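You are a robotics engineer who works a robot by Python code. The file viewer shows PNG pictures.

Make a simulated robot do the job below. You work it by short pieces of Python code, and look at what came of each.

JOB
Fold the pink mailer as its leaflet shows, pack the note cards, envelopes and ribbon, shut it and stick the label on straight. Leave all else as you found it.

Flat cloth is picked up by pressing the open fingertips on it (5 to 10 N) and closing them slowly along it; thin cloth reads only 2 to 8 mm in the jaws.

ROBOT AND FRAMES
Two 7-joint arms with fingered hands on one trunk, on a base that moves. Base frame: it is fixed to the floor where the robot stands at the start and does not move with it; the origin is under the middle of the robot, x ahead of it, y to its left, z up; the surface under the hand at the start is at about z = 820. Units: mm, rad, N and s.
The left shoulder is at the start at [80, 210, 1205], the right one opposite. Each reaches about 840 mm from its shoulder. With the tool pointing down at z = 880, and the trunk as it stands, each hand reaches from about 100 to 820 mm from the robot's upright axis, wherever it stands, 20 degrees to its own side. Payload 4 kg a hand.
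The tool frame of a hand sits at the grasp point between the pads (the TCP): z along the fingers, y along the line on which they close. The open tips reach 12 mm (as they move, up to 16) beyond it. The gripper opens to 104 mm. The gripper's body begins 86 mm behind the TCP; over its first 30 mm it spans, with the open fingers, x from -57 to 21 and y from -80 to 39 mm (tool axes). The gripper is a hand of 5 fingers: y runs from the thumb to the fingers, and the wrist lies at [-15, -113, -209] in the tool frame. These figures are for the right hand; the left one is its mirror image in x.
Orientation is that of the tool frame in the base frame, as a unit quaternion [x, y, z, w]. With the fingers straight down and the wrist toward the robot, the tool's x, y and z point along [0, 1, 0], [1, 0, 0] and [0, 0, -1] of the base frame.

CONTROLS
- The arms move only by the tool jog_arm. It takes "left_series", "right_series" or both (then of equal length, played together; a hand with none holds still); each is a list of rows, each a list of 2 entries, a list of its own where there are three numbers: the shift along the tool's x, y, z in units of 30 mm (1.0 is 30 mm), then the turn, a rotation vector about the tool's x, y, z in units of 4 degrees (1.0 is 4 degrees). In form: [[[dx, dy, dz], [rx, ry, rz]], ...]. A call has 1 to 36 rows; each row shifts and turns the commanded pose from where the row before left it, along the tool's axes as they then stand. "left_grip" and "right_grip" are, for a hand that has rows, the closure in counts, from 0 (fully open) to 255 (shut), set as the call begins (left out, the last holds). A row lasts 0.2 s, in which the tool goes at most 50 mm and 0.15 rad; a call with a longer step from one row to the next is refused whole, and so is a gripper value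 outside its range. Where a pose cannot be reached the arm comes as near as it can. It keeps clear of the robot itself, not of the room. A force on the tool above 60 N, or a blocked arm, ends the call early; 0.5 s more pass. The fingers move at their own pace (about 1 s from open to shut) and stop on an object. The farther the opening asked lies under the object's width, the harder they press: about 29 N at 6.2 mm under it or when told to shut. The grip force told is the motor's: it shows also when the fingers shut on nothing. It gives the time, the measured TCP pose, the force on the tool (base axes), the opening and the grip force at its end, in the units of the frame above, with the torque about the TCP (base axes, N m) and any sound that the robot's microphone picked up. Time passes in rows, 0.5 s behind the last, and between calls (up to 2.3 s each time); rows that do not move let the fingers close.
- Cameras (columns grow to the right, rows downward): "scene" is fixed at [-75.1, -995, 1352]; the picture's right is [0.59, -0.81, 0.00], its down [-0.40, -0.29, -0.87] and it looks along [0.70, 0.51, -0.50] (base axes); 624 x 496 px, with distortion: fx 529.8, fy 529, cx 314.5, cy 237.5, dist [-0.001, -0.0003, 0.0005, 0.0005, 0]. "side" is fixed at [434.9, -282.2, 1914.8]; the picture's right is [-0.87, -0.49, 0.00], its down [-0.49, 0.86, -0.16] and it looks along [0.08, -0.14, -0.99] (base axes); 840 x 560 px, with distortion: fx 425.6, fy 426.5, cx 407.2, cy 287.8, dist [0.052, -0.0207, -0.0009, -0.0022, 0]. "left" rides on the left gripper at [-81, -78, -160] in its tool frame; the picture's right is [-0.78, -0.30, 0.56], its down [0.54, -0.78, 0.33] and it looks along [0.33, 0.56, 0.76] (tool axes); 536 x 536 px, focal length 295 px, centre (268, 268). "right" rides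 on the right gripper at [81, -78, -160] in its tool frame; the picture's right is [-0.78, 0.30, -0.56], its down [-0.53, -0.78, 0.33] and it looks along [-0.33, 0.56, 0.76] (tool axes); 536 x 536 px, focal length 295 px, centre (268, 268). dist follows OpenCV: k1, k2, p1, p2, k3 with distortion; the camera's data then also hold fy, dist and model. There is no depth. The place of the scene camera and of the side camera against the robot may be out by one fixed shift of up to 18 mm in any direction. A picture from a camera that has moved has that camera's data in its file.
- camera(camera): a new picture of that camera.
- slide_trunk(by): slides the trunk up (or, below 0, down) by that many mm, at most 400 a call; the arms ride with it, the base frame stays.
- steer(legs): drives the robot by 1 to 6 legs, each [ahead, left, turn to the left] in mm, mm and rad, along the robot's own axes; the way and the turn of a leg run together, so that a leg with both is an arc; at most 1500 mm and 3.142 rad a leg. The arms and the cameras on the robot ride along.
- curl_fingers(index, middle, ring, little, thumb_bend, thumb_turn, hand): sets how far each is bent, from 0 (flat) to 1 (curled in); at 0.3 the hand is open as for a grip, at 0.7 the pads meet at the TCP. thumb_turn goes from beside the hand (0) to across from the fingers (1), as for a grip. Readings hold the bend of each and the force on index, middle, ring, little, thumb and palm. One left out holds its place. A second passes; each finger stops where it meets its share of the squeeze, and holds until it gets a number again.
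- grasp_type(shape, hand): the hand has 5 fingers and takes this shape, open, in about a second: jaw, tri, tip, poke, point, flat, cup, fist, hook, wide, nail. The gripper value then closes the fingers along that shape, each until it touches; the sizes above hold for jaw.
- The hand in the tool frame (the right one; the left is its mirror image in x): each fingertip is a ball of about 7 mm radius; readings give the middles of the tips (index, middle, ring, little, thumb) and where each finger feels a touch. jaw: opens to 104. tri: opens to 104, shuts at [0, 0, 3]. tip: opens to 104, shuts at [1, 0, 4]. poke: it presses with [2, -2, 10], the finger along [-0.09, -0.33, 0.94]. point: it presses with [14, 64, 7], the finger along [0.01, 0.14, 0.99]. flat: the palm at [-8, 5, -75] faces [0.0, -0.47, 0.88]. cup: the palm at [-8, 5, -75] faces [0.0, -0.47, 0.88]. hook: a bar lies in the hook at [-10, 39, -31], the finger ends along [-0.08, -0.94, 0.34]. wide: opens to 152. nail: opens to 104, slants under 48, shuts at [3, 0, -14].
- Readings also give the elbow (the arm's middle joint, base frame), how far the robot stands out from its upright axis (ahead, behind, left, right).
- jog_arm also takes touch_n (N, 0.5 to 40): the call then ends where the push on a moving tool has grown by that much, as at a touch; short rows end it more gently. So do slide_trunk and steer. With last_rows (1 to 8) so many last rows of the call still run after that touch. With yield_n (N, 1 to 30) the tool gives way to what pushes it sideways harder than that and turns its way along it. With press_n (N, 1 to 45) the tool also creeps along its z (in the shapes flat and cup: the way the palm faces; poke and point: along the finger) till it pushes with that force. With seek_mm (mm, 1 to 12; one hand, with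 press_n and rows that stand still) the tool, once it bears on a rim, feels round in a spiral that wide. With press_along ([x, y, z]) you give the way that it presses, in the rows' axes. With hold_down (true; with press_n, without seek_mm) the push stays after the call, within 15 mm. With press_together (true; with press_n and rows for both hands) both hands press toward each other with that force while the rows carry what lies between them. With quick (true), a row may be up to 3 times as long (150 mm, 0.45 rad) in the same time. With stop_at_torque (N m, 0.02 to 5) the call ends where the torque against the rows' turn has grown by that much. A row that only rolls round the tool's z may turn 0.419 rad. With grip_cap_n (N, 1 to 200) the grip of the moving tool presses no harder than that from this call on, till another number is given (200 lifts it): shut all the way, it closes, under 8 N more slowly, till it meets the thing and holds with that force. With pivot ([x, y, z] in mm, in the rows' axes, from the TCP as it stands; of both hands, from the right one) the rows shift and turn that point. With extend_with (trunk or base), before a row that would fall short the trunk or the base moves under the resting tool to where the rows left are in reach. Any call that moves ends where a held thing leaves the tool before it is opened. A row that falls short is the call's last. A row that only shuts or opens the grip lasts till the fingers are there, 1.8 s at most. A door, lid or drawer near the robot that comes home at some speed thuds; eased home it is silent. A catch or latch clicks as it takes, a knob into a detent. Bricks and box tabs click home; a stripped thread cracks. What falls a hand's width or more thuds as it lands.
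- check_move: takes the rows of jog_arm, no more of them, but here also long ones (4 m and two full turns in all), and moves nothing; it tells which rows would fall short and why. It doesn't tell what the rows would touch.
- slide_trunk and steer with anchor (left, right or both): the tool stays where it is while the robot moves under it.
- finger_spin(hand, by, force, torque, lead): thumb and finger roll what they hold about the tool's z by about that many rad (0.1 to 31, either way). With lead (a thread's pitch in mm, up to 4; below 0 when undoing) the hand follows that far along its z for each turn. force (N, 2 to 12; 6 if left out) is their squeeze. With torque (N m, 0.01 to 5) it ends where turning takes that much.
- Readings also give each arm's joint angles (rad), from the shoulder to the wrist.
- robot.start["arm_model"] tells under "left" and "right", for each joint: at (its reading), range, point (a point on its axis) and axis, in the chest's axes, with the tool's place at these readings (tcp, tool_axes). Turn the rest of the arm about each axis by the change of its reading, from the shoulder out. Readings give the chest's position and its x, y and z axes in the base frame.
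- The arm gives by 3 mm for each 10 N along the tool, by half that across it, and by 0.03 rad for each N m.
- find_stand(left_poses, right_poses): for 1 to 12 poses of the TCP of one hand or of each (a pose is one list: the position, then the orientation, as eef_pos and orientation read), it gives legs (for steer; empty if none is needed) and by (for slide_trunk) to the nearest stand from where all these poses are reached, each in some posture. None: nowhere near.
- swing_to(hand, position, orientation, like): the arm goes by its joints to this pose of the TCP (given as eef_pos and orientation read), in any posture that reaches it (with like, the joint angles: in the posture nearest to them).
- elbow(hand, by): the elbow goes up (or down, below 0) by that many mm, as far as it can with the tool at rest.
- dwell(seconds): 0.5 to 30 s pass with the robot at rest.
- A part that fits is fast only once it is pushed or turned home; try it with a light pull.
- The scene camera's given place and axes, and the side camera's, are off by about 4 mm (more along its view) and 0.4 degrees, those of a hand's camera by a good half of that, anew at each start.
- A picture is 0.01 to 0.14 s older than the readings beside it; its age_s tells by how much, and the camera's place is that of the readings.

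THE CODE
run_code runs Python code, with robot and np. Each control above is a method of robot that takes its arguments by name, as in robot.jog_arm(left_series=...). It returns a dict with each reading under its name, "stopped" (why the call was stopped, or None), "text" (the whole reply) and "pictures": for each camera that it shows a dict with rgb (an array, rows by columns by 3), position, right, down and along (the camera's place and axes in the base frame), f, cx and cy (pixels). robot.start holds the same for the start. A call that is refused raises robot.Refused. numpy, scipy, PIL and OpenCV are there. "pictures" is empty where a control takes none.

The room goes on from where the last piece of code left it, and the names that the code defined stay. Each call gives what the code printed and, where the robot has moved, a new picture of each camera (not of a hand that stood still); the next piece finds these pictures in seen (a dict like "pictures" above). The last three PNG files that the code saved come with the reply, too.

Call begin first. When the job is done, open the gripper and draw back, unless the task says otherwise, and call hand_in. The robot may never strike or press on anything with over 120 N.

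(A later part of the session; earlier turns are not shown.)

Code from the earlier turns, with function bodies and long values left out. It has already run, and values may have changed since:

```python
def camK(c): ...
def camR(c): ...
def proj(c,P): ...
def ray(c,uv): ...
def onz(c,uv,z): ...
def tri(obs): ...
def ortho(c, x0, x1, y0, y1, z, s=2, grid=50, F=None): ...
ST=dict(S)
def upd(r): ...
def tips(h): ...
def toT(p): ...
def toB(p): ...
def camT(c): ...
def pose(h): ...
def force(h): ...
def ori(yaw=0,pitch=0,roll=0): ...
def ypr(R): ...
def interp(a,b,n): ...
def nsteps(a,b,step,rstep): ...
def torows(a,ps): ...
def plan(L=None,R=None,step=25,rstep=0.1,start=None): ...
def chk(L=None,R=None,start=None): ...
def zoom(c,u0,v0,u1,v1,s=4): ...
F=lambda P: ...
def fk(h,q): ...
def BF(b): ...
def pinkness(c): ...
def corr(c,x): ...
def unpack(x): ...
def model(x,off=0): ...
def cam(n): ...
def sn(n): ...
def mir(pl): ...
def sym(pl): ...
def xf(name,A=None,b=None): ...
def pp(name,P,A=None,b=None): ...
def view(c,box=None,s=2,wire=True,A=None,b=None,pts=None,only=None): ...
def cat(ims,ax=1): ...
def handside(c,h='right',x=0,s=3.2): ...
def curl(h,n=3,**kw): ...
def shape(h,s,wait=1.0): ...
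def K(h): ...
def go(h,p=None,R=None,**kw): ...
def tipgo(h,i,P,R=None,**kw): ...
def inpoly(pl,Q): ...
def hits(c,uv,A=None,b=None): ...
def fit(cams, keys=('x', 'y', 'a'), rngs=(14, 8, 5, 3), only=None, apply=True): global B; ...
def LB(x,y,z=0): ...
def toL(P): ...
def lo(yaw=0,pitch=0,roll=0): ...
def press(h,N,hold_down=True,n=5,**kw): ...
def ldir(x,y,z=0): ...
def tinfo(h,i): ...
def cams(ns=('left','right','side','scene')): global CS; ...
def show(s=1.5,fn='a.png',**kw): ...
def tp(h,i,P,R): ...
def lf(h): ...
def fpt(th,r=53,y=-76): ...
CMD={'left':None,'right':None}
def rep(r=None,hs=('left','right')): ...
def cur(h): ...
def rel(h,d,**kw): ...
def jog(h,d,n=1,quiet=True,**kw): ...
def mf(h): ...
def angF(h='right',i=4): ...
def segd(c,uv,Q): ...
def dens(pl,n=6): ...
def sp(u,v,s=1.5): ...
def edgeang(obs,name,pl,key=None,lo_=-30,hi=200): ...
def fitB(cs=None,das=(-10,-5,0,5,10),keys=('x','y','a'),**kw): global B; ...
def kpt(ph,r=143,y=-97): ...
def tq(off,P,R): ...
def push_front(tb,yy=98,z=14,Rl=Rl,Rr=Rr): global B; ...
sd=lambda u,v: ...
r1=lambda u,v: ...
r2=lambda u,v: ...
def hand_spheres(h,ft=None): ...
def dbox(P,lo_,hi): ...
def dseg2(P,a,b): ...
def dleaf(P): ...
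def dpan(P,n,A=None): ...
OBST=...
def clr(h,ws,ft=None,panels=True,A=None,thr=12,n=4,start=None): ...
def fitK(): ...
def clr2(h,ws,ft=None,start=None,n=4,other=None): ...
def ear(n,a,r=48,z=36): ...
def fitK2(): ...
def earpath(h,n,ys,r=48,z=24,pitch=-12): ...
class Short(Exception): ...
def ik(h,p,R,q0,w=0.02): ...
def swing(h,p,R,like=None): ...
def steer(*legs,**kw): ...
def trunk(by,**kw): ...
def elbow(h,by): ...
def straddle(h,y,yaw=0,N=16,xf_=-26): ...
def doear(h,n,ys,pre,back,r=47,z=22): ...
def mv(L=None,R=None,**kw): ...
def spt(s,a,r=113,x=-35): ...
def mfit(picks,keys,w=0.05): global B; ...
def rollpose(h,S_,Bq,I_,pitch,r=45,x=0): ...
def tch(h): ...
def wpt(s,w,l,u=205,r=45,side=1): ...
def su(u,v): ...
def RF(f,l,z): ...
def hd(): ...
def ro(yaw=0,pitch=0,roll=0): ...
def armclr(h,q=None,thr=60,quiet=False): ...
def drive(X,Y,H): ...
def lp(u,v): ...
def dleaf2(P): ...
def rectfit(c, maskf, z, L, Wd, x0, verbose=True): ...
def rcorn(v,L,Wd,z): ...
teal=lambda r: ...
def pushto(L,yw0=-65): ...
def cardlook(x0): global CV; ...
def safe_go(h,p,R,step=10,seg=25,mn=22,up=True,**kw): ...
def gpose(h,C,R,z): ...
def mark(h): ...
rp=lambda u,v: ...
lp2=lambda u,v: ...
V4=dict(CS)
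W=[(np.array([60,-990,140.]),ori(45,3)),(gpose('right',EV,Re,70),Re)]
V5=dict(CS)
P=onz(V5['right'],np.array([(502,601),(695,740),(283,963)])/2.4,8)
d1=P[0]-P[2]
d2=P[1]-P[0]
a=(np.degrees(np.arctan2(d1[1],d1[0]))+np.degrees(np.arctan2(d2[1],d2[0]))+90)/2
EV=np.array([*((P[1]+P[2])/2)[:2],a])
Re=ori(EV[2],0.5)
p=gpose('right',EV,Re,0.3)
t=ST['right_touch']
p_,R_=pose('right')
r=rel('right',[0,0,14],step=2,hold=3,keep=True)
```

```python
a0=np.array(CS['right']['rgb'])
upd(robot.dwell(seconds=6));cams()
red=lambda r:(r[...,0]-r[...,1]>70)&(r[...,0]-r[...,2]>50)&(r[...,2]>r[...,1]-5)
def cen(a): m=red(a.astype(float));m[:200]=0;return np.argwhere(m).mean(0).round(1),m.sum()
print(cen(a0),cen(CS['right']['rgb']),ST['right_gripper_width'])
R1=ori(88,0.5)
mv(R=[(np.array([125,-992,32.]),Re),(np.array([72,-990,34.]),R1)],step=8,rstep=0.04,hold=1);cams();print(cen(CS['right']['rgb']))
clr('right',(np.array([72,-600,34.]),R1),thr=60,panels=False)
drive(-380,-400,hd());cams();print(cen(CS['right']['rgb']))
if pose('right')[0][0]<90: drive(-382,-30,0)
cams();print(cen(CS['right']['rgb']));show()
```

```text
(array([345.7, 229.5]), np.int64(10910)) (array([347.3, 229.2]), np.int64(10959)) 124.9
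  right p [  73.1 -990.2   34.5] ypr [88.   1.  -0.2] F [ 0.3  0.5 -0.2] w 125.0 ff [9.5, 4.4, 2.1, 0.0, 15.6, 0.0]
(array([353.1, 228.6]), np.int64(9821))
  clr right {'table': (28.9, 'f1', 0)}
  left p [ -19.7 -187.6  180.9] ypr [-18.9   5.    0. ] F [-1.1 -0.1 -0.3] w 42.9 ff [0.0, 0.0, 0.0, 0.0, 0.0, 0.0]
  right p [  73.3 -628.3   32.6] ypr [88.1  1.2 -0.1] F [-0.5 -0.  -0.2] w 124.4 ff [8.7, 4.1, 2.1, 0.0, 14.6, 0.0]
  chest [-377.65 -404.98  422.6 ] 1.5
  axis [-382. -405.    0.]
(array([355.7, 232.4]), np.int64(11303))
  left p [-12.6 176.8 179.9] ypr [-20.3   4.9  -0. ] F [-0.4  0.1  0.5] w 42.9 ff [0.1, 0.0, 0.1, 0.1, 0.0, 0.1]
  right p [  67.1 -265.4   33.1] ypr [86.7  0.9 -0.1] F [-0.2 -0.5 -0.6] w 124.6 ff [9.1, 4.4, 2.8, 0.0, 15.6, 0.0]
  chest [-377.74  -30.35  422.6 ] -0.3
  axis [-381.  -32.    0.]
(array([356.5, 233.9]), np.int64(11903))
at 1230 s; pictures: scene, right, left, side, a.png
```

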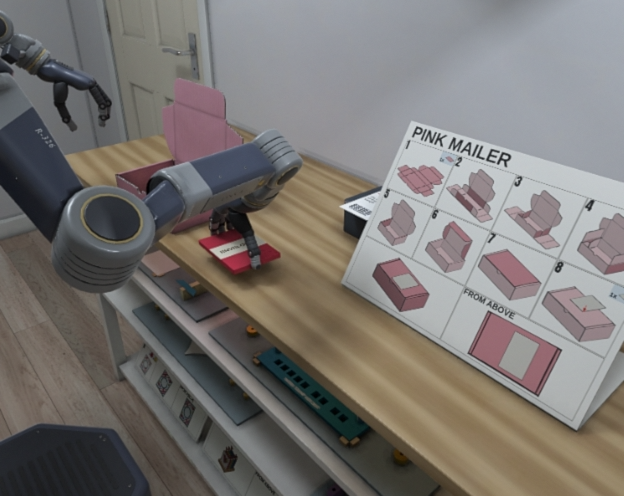

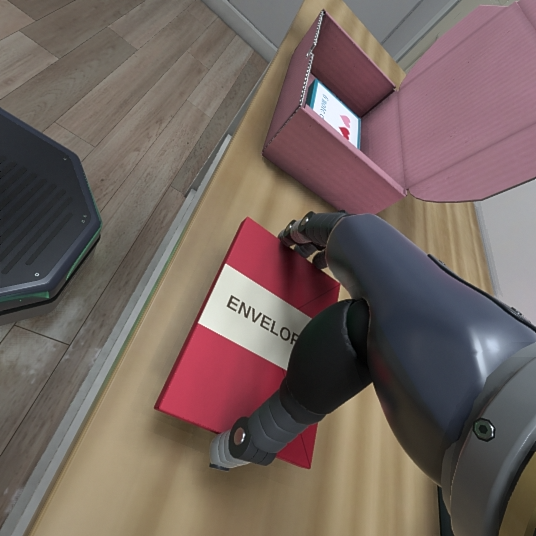

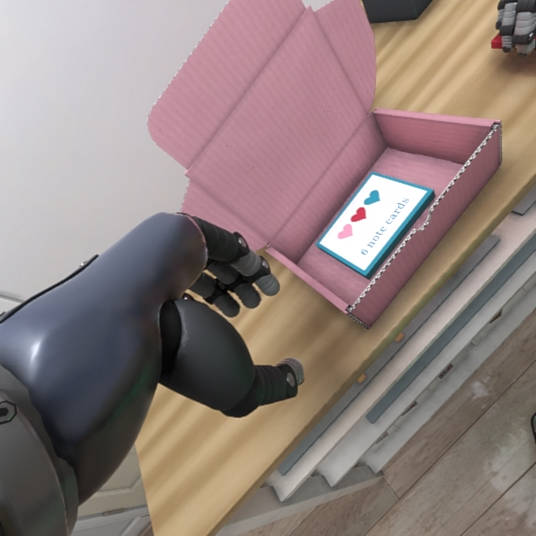

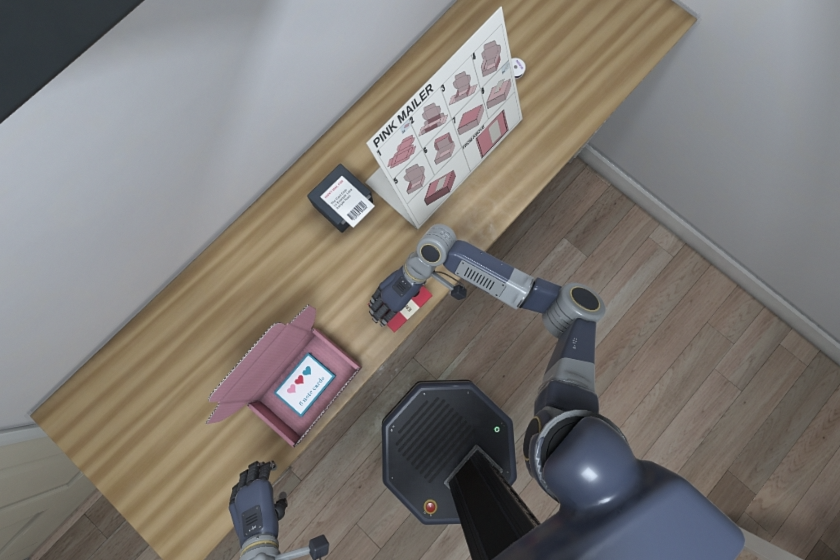

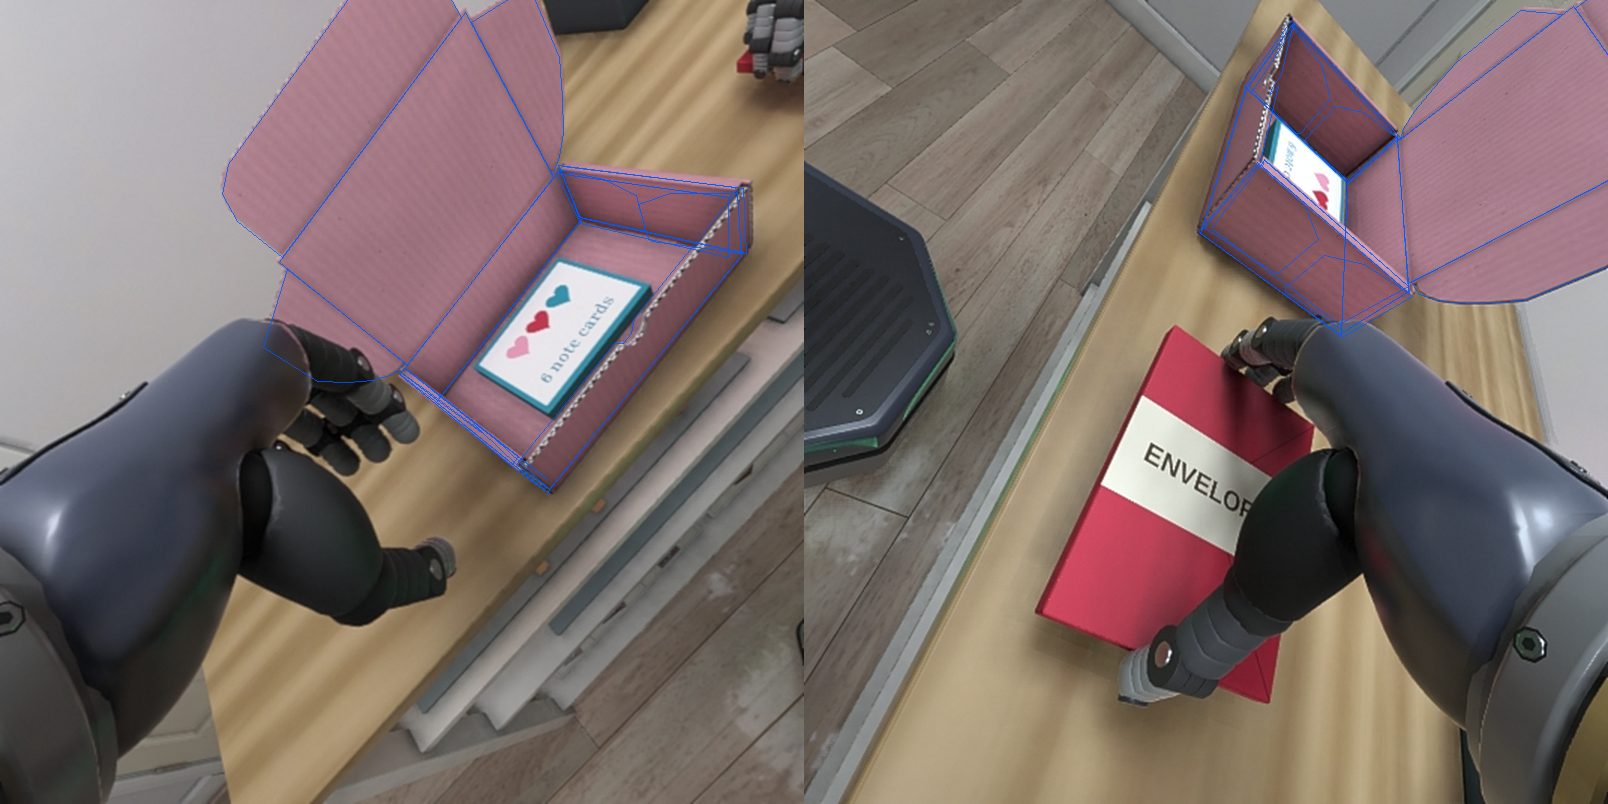

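```python
Rp=lo(90,0.8)
go('right',LB(-12,-290,92),Rp,step=8,rstep=0.04,quiet=True)
drive(-383,110,0)
w=(gpose('right',LB(0,0,0),Rp,92),Rp);clr('right',w,start=pose('right'),thr=25);clr2('right',w)
q,e=ik('right',*w,ST['right_joint angles']);print(q.round(2),e);armclr('right',q)
go('right',*w,step=10,rstep=0.04,quiet=True)
cams();show(fn='b.png')
r=go('right',gpose('right',LB(2,0,0),Rp,33),Rp,step=6,touch_n=3,hold=1);armclr('right')
assert not r['stopped']
r=jog('right',[0,0,-16],16,touch_n=2.5);print(tips('right').round(0).tolist())
cams();show()
```

```text
left p [-14.  318.6 180.3] ypr [-20.3   4.9  -0. ] F [0.4 1.7 0. ] w 42.9 ff [0.1, 0.1, 0.0, 0.0, 0.1, 0.0]
  right p [ 100.8 -109.8   92.4] ypr [93.4  0.7 -0.1] F [-0.8  0.3 -0.5] w 124.6 ff [8.7, 4.1, 3.6, 0.1, 16.0, 0.0]
  chest [-380.1   110.29  422.1 ] -0.1
  axis [-384.  110.    0.]
  clr right {'SR': (23.5, 'th', 0), 'BR': (23.3, 'th', 0), 'IR': (23.6, 'th', 0)}
  hands (198.3, 'f1', 'f0', 0)
[ 0.65  1.03 -1.36  1.38  1.56 -1.29 -1.04] 1.1675473668738363e-05
  arm right {'lid': (38, 'j7'), 'T': (31, 'wrist'), 'WR': (45, 'j7')} elbow [-112. -269.  265.] wrist [115. -76. 300.]
  right p [97.  39.7 33.6] ypr [93.4  0.7 -0.1] F [ 0.8 -0.4 -0.3] w 125.7 ff [9.2, 4.7, 0.7, 0.1, 14.0, 0.0]
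  arm right {'lid': (22, 'wrist'), 'T': (17, 'wrist'), 'WR': (24, 'wrist')} elbow [-123. -259.  242.] wrist [114. -74. 242.]
  right p [96.3 39.8 32.1] ypr [93.5  1.7 -0.2] F [-0.3 -1.9  7.5] w 119.5 ff [4.1, 3.5, 0.1, 0.1, 5.4, 0.0]
  STOPPED: stopped in row 9 (right hand): the force on the tool changed by as much as was asked; the 
[[87.0, 104.0, 34.0], [103.0, 109.0, 34.0], [119.0, 108.0, 38.0], [136.0, 99.0, 53.0], [101.0, -29.0, 34.0]]
at 1243 s; pictures: scene, right, left, side, b.png, a.png
```

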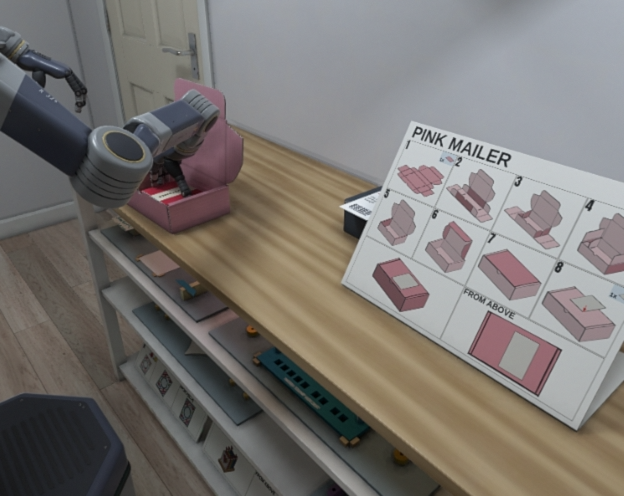

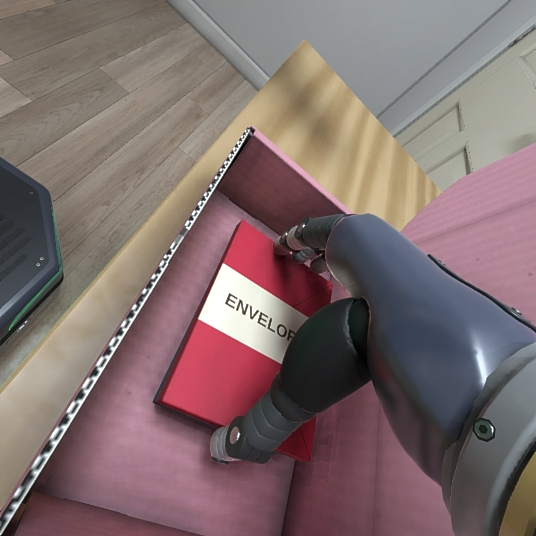

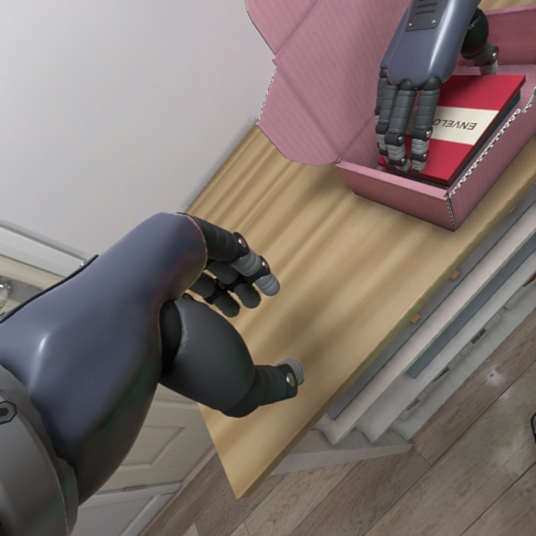

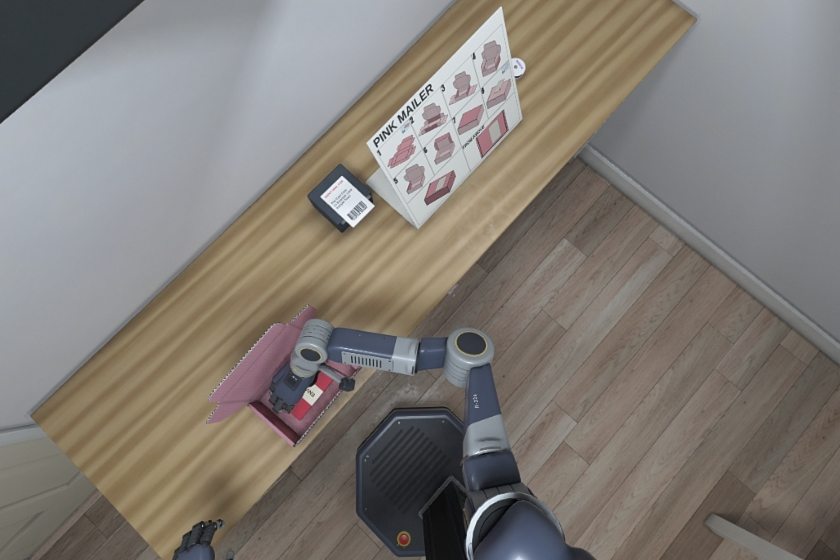

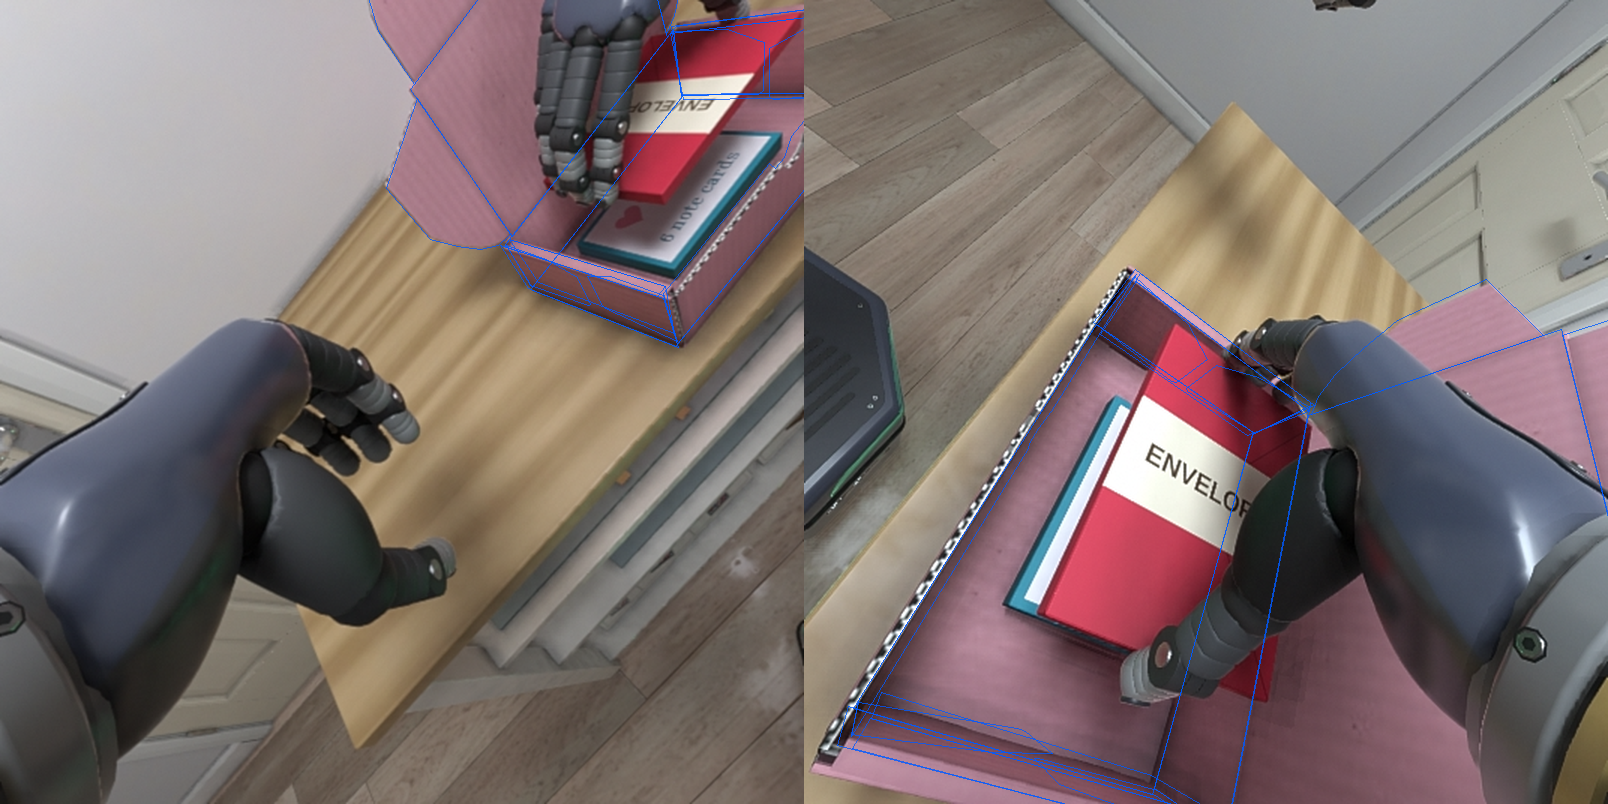

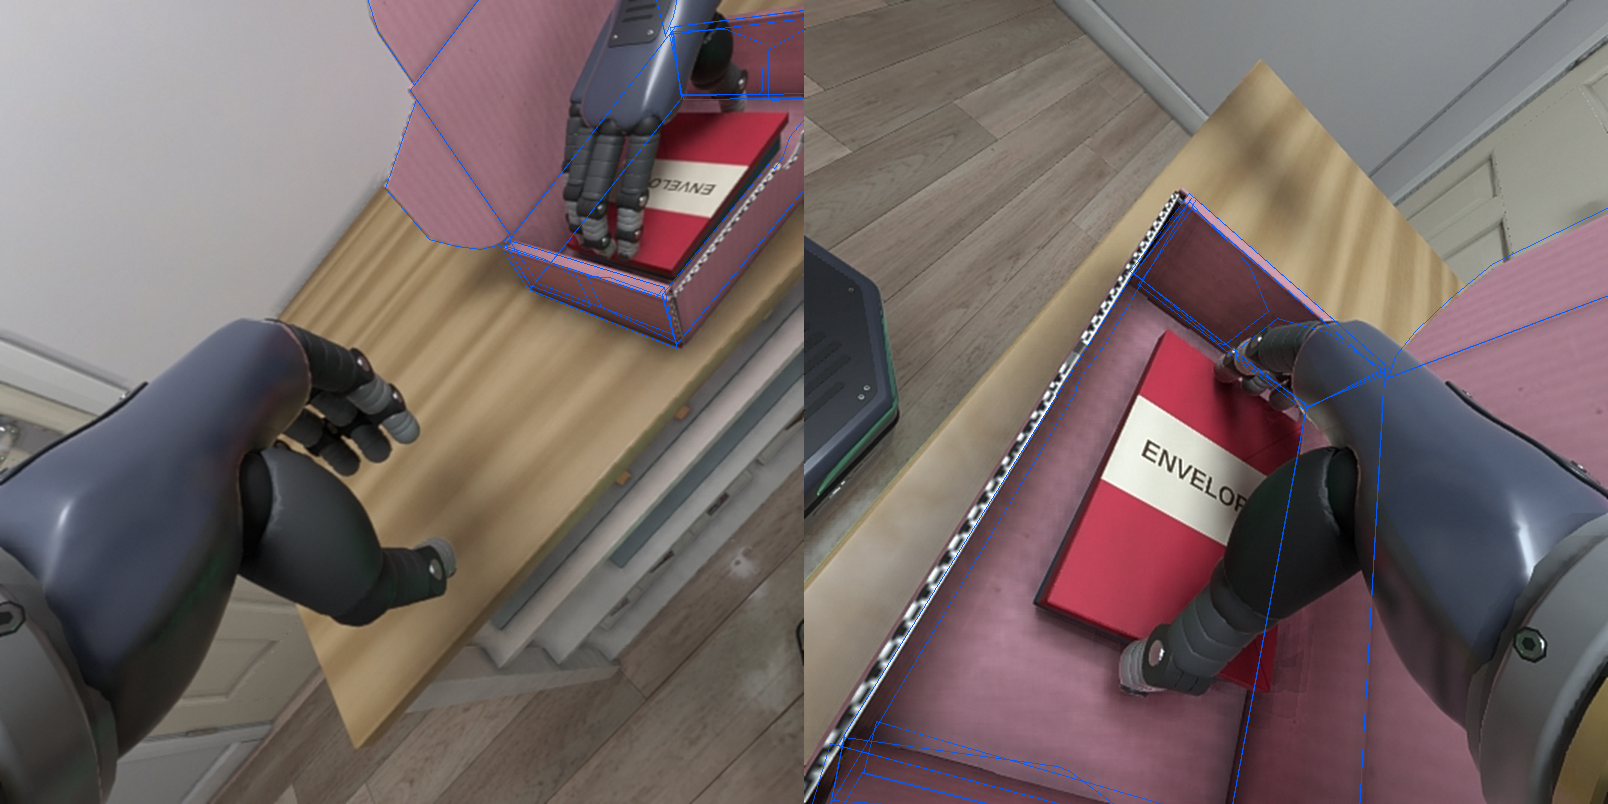

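```python
CMD['right']=None
go('right',pose('right')[0]+[0,0,1],hold=6,right_grip=12,step=2);rel('right',[0,0,65],step=6,touch_n=3);rel('right',ldir(-40,-40,60),quiet=True)
cams();show(wire=False)
```

```text
right p [95.9 40.9 29.2] ypr [93.4  1.2 -0. ] F [ 0.4 -0.   0.3] w 144.4 ff [0.1, 0.0, 0.0, 0.0, 0.0, 0.0]
  right p [96.8 40.3 95.9] ypr [93.4  1.2 -0. ] F [-0.4  0.1 -0.2] w 144.4 ff [0.0, 0.1, 0.0, 0.1, 0.0, 0.0]
at 1250 s; pictures: scene, right, side, a.png
```

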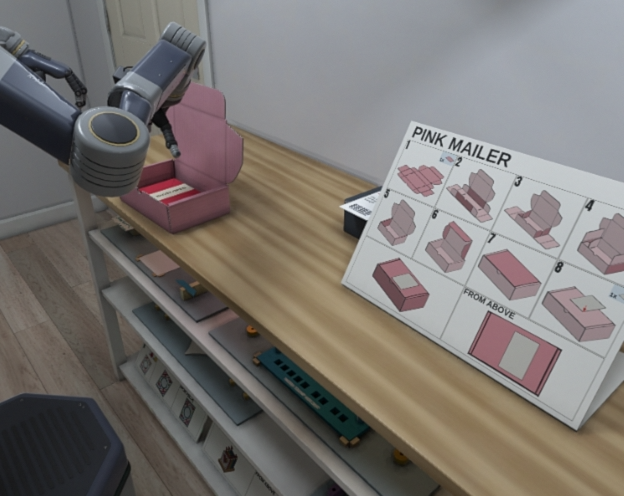

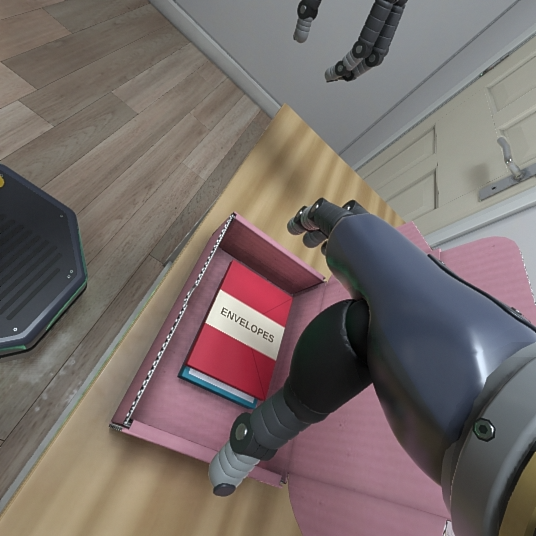

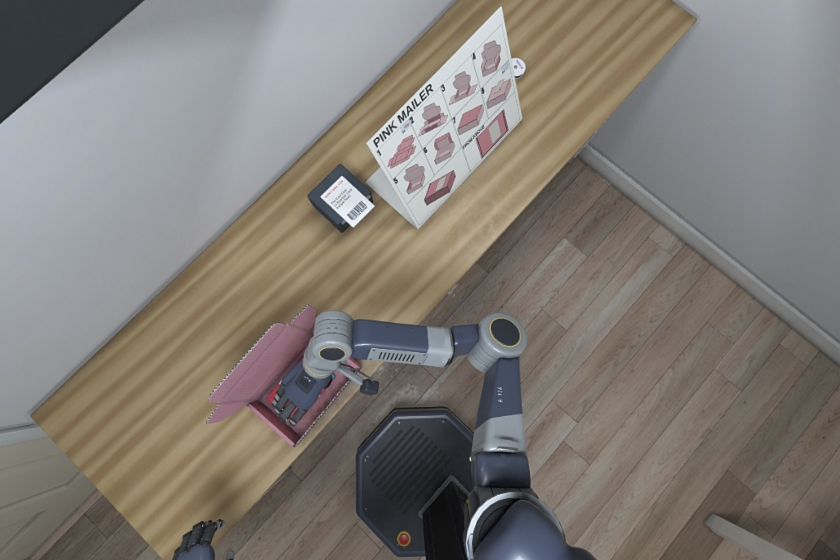

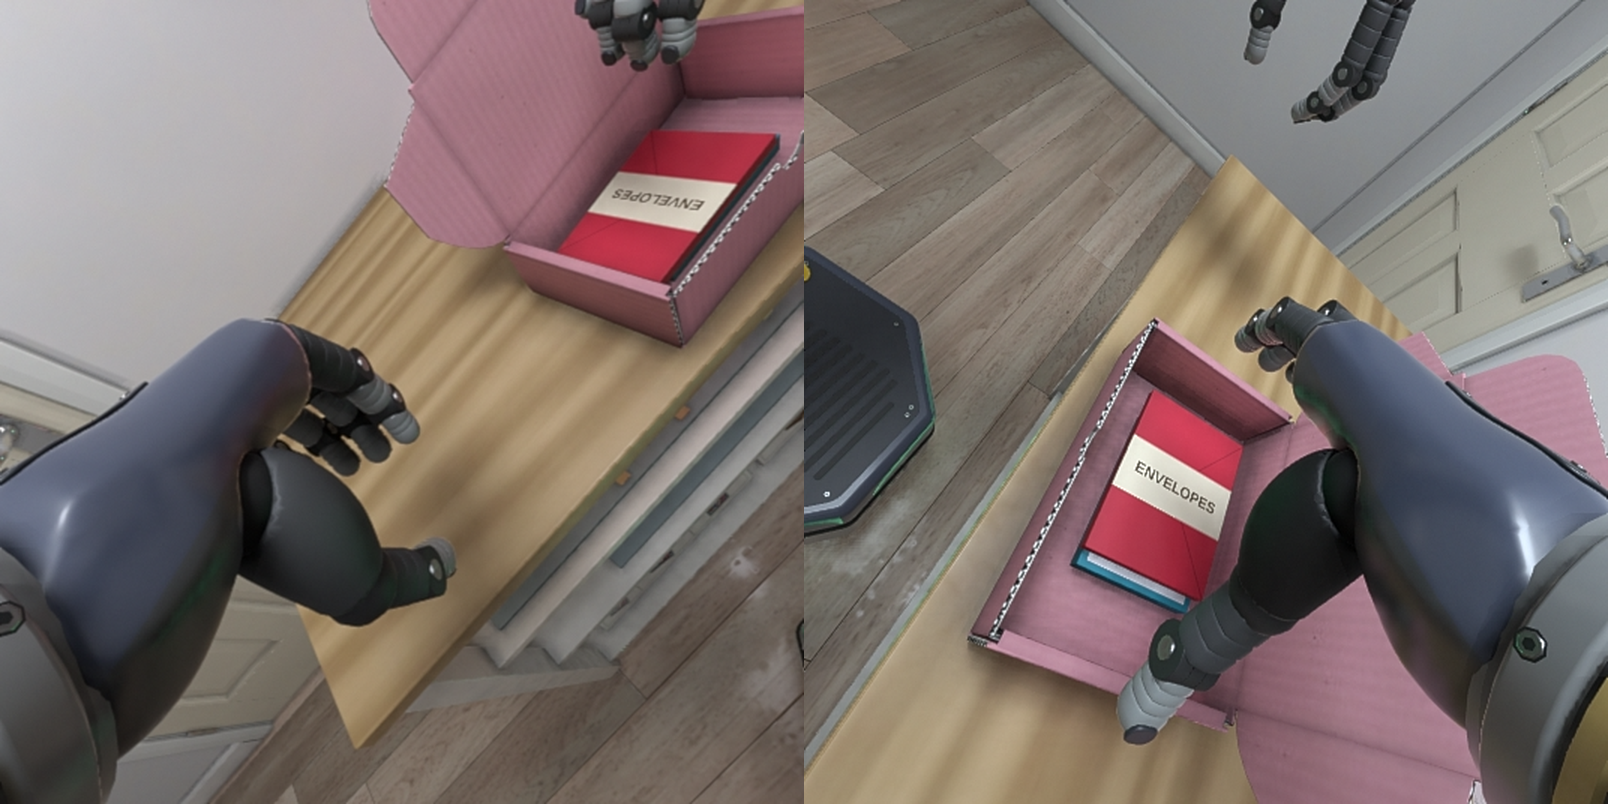

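```python
shape('right','jaw',0)
go('right',RF(420,-210,150),ro(65,2),right_grip=60,step=20,rstep=0.08)
drive(-385,-770,0)
go('left',RF(350,230,190),ro(-20,5),soft=True,quiet=True)
drive(-325,-790,0)
RB=np.array([284.,-953]);Rb=ori(68,0)
W=[(np.array([170,-1010,140.]),Rb),(np.array([*RB,75.]),Rb)]
clr('right',W,start=pose('right'),thr=60,panels=False);r=chk(R=W);assert 'every row' in r['text']
mv(R=W,step=15);armclr('right',thr=120);print(ST['right_fingertips'],ST['right_gripper_width'])
cams()
def circ(C,r,z,n=12): return np.array([[C[0]+r*np.cos(t),C[1]+r*np.sin(t),z] for t in np.arange(n)*2*np.pi/n])
view(CS['right'],(100,180,400,480),4,wire=False,pts=circ(RB,28,13)).save('a.png')
```

```text
right p [  35.5 -101.1  149.3] ypr [65.1  1.9 -0.2] F [ 0.2 -0.1  0.4] w 80.5 ff [0.1, 0.0, 0.1, 0.0, 0.0, 0.0]
  left p [ -18.3 -548.5  181.2] ypr [-20.3   4.9  -0. ] F [0.1 0.2 0.8] w 42.9 ff [0.1, 0.0, 0.0, 0.0, 0.0, 0.0]
  right p [  32.4 -965.8  149.2] ypr [65.3  1.8 -0.2] F [ 0.2  0.5 -0.2] w 80.5 ff [0.0, 0.0, 0.0, 0.0, 0.0, 0.0]
  chest [-382.32 -755.03  421.6 ] -0.2
  axis [-384. -758.    0.]
  left p [  28.5 -563.1  188.1] ypr [-20.5   4.9   0.1] F [-0.   0.2 -0.3] w 42.9 ff [0.0, 0.1, 0.1, 0.0, 0.1, 0.0]
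  right p [  93.2 -999.   150.4] ypr [65.2  1.7 -0.1] F [ 0.5 -0.7 -0.2] w 80.5 ff [0.0, 0.1, 0.0, 0.0, 0.0, 0.0]
  chest [-321.48 -790.13  422.8 ] 0.1
  axis [-324. -791.    0.]
  clr right {'leaf': (53.4, 'f0', 1)}
every row is in reach
right fingertips at the last pose, as now bent (base frame): [[580.0, -1075.0, 891.0], [594.0, -1085.0, 891.0], [607.0, -1094.0, 895.0], [619.0, -1103.0, 909.0], [529.0, -1156.0, 892.0]]
  right p [ 284.  -951.8   74.1] ypr [67.9 -0.   0. ] F [-1.3 -0.1  1.2] w 80.5 ff [0.0, 0.0, 0.1, 0.0, 0.0, 0.1]
  arm right {} elbow [  -31. -1158.   281.] wrist [  254. -1063.   286.]
[[6.7, 46.9, 4.2], [-11.1, 47.0, 3.8], [-27.1, 48.1, 0.1], [-41.8, 47.1, -13.7], [0.2, -48.0, 2.4]] 80.5
at 1264 s; pictures: scene, right, left, side, a.png
```

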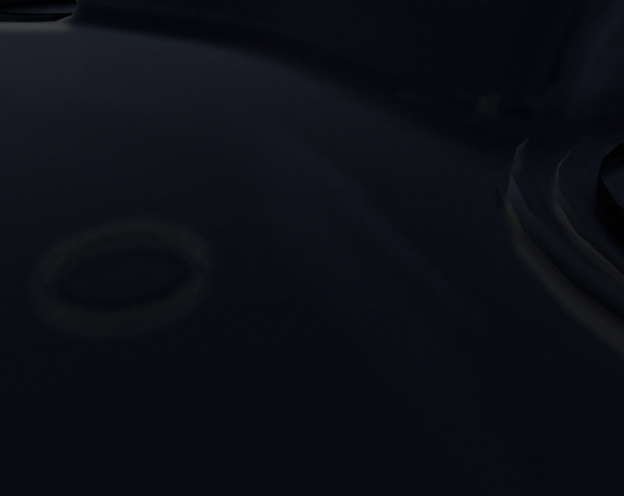

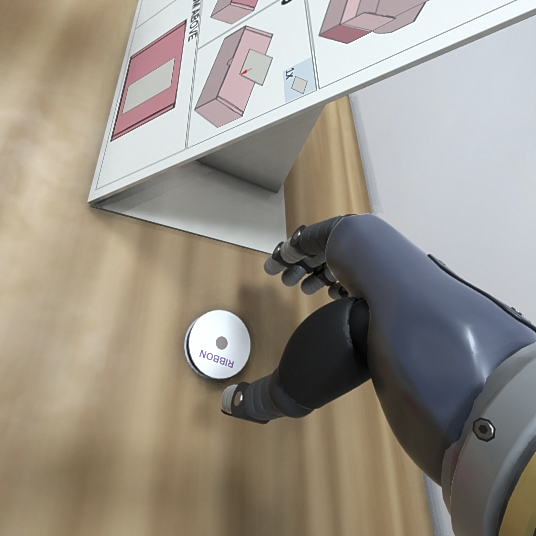

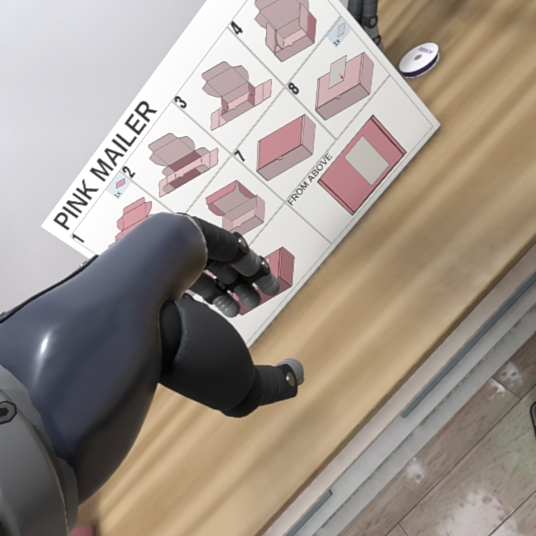

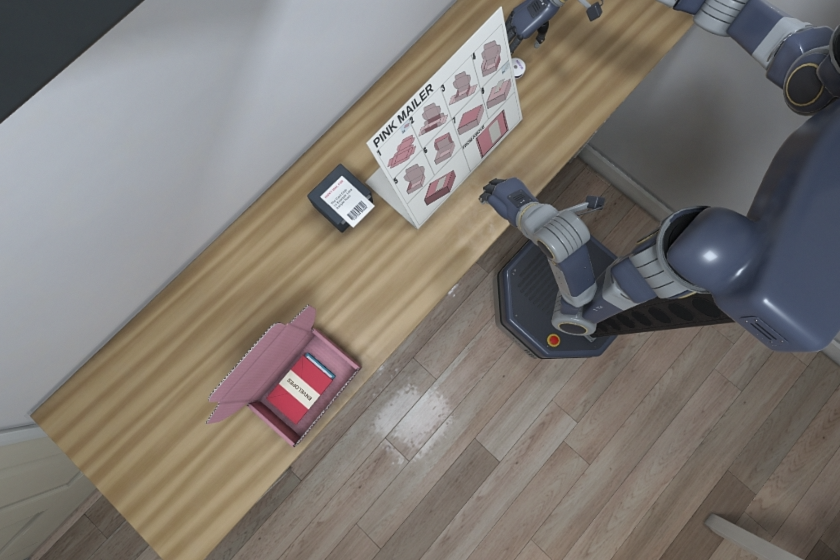

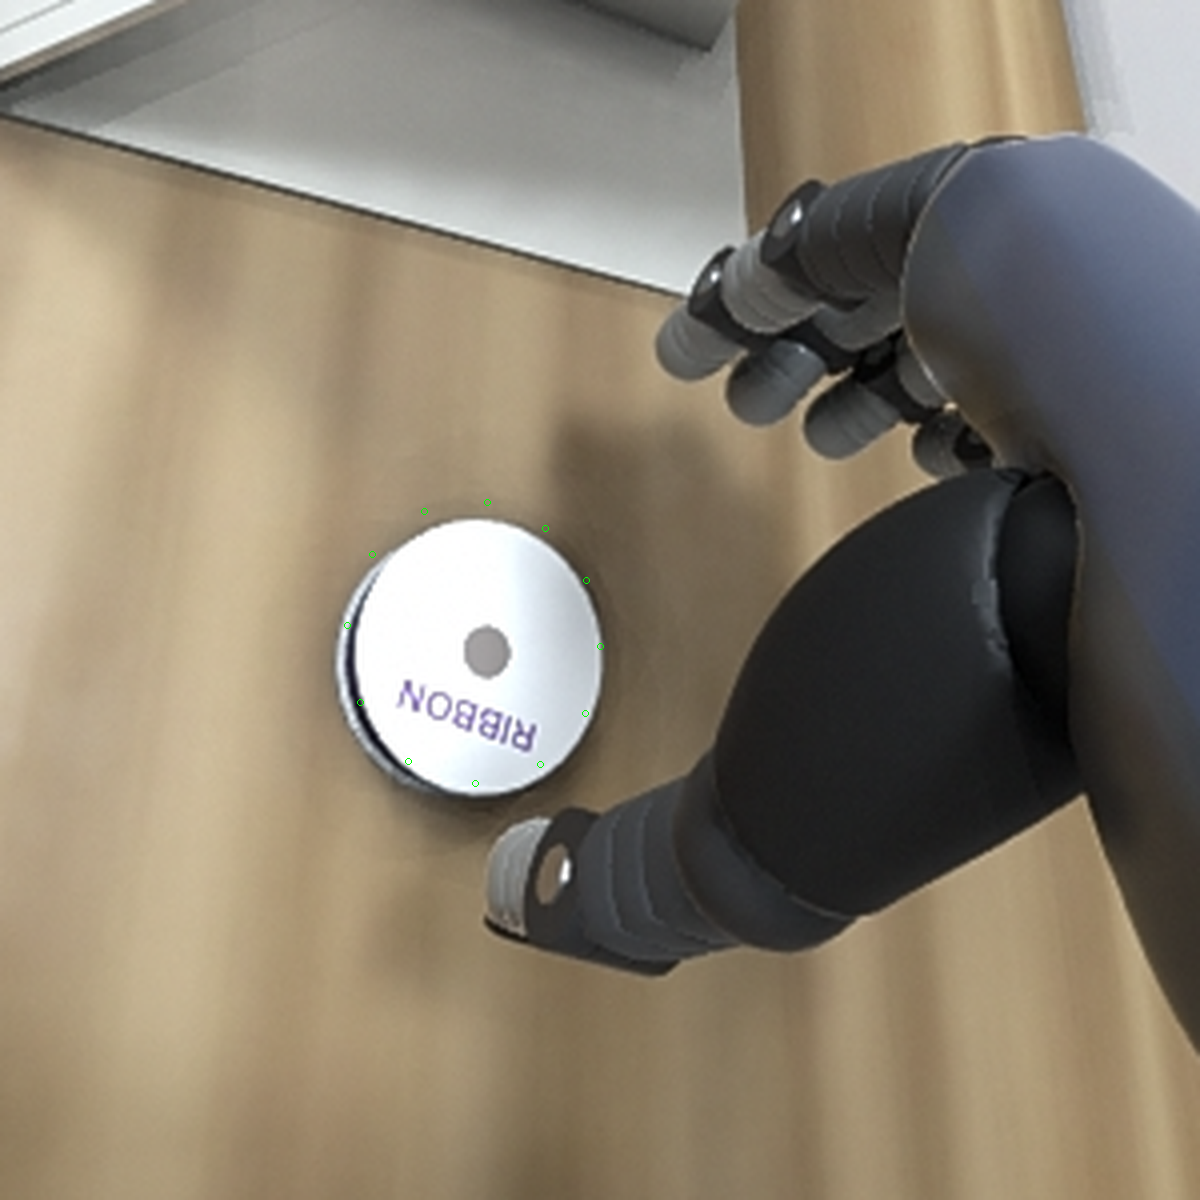

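```python
RB=onz(CS['right'],[[100+487/4,180+653/4]],13)[0][:2];print(RB)
shape('right','tri',1.0)
Rb=ori(68,1)
p=np.array([*RB,0])-Rb@np.array([-2,0,0])
go('right',p+[0,0,28],Rb,step=8,touch_n=3,right_grip=75,hold=2,quiet=True);print(ST['right_fingertips'],ST['right_gripper_width'])
r=go('right',p+[0,0,11.5],Rb,step=3,touch_n=3,hold=2);print(tips('right').round(1).tolist())
r=go('right',hold=8,right_grip=200,grip_cap_n=9);print(tips('right').round(1).tolist())
cams();view(CS['right'],(130,180,400,450),3,wire=False).save('b.png')
rel('right',[0,0,20],step=3,hold=3,keep=True)
cams();view(CS['right'],(130,180,400,450),3,wire=False).save('a.png')
```

```text
[ 285.29 -956.17]
[[7.9, 43.8, 4.1], [-9.6, 43.8, 3.9], [-24.8, -7.9, -55.9], [-36.1, -8.7, -62.4], [0.2, -44.8, 3.2]] 74.5
  right p [ 284.1 -954.6   11.3] ypr [68.1  1.  -0.3] F [0.  0.  0.4] w 74.5 ff [0.0, 0.0, 0.0, 0.1, 0.1, 0.1]
[[293.2, -911.0, 8.0], [309.4, -917.6, 8.2], [303.5, -972.1, 67.2], [313.6, -977.2, 73.7], [267.2, -996.1, 7.3]]
  right p [ 284.1 -954.7   12.2] ypr [68.1  1.  -0.3] F [0.7 0.7 1.3] w 45.7 ff [3.9, 5.1, 0.0, 0.0, 10.3, 0.1]
[[285.9, -925.3, 9.0], [302.7, -930.8, 8.9], [304.0, -970.2, 76.9], [315.6, -974.6, 81.1], [271.1, -985.4, 8.1]]
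  right p [ 285.3 -954.8   31.3] ypr [68.1  1.  -0.3] F [ 0.7  0.2 -0.4] w 46.1 ff [3.9, 5.0, 0.1, 0.1, 9.0, 0.0]
at 1275 s; pictures: scene, right, side, b.png, a.png
```

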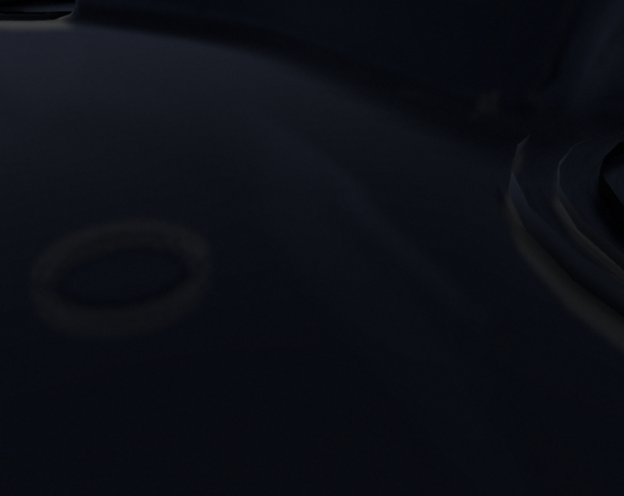

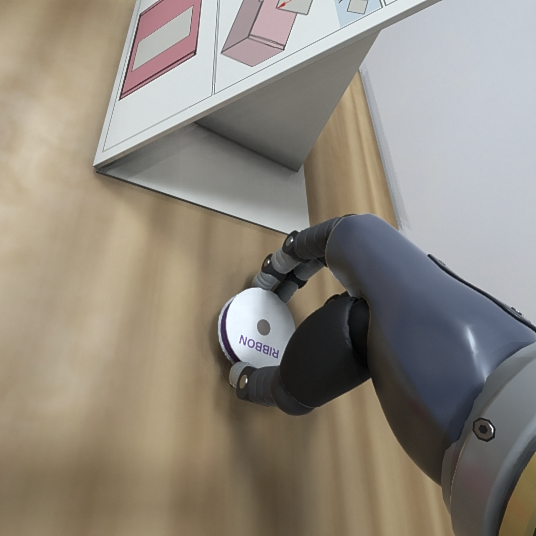

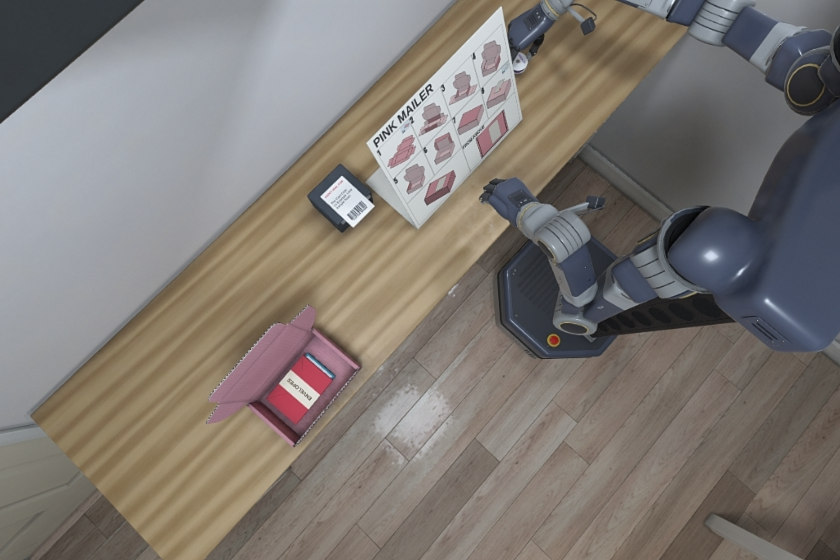

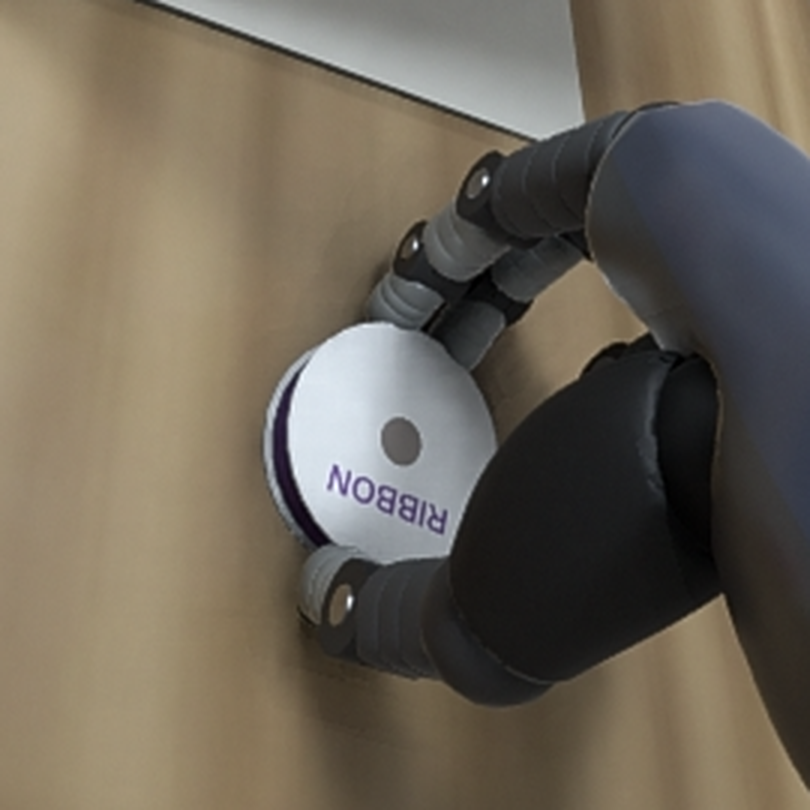

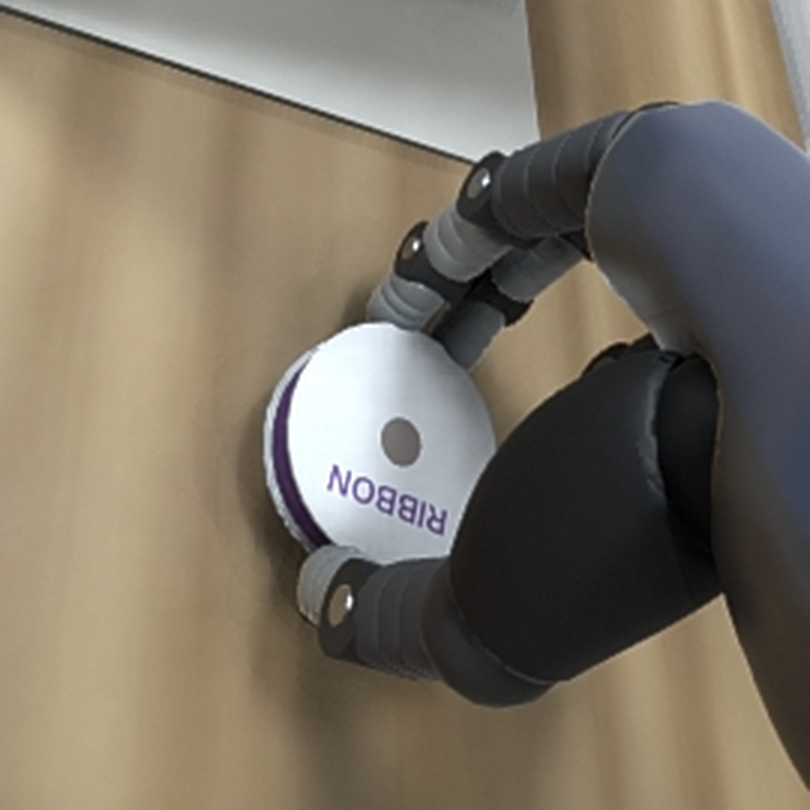

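```python
mv(R=[(np.array([250,-1000,45.]),Rb),(np.array([135,-1010,45.]),ori(85,1))],step=10,rstep=0.05,quiet=True)
drive(-385,-790,0);print(pose('right')[0])
assert pose('right')[0][0]<90
drive(-383,-30,0)
Rp=lo(85,1)
go('right',LB(-12,-290,100),Rp,step=10,rstep=0.05,quiet=True)
drive(-383,110,0)
go('right',LB(2,8,100),Rp,step=12,quiet=True)
r=go('right',LB(3,8,52),Rp,step=6,touch_n=3,hold=1);armclr('right')
assert not r['stopped']
r=jog('right',[0,0,-18],16,touch_n=2.5);print(tips('right').round(0).tolist())
cams();show(fn='b.png',wire=False)
if r['stopped']:
    go('right',pose('right')[0]+[0,0,0.5],hold=6,right_grip=70,step=2);rel('right',[0,0,60],step=6,touch_n=3);rel('right',ldir(-50,-60,50),quiet=True)
cams();show(wire=False)
```

```text
left p [ -33.1 -561.6  187.9] ypr [-20.5   4.9  -0. ] F [ 0.2 -0.1  0. ] w 42.9 ff [0.1, 0.0, 0.0, 0.0, 0.0, 0.0]
  right p [   74.9 -1008.6    44.6] ypr [84.9  1.1  0.1] F [0.8 0.5 0.3] w 46.1 ff [4.0, 5.0, 0.0, 0.0, 9.1, 0.0]
  chest [-383.99 -787.86  421.9 ] -0.1
  axis [-387. -788.    0.]
[   74.91 -1008.6     44.6 ]
  left p [-28.  199.7 188.7] ypr [-20.5   4.9   0.1] F [ 0.5  0.1 -0.6] w 42.9 ff [0.1, 0.0, 0.0, 0.0, 0.0, 0.0]
  right p [  79.8 -246.    44.8] ypr [84.9  1.1  0.1] F [-0.7  0.8 -0.4] w 46.4 ff [3.7, 5.5, 0.1, 0.0, 9.0, 0.0]
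  chest [-378.87  -27.84  422.8 ] -0.2
  axis [-378.  -28.    0.]
  left p [-33.2 341.7 188.2] ypr [-20.5   4.9  -0. ] F [ 0.9 -0.9  0.3] w 42.9 ff [0.1, 0.0, 0.1, 0.0, 0.0, 0.0]
  right p [  99.2 -110.4  101.1] ypr [88.4  1.   0.1] F [-0.2 -0.7  0.1] w 46.4 ff [3.5, 5.8, 0.0, 0.0, 9.0, 0.1]
  chest [-381.81  113.48  423.4 ] -0.2
  axis [-386.  113.    0.]
  right p [101.8  46.6  52.6] ypr [88.3  1.   0.1] F [-0.2  0.  -0.9] w 46.4 ff [3.8, 5.3, 0.1, 0.1, 8.9, 0.0]
  arm right {'lid': (28, 'j7'), 'T': (21, 'wrist'), 'WR': (36, 'j7')} elbow [-127. -252.  239.] wrist [111. -68. 259.]
  right p [101.2  49.6  40.6] ypr [88.4  0.9  0.1] F [-0.6 -0.6  0. ] w 46.4 ff [3.7, 5.6, 0.0, 0.1, 9.1, 0.0]
  STOPPED: stopped in row 13 (right hand): the force on the tool changed by as much as was asked; the
[[93.0, 78.0, 37.0], [110.0, 77.0, 38.0], [127.0, 44.0, 107.0], [138.0, 41.0, 111.0], [100.0, 16.0, 37.0]]
  right p [101.2  49.6  40.7] ypr [88.4  1.   0.1] F [0.5 1.2 0. ] w 76.2 ff [0.0, 0.1, 0.0, 0.0, 0.1, 0.2]
  right p [101.   49.  100.1] ypr [88.4  1.   0.1] F [-0.1 -0.6 -0.5] w 76.2 ff [0.1, 0.0, 0.1, 0.1, 0.1, 0.0]
at 1303 s; pictures: scene, right, left, side, b.png, a.png
```

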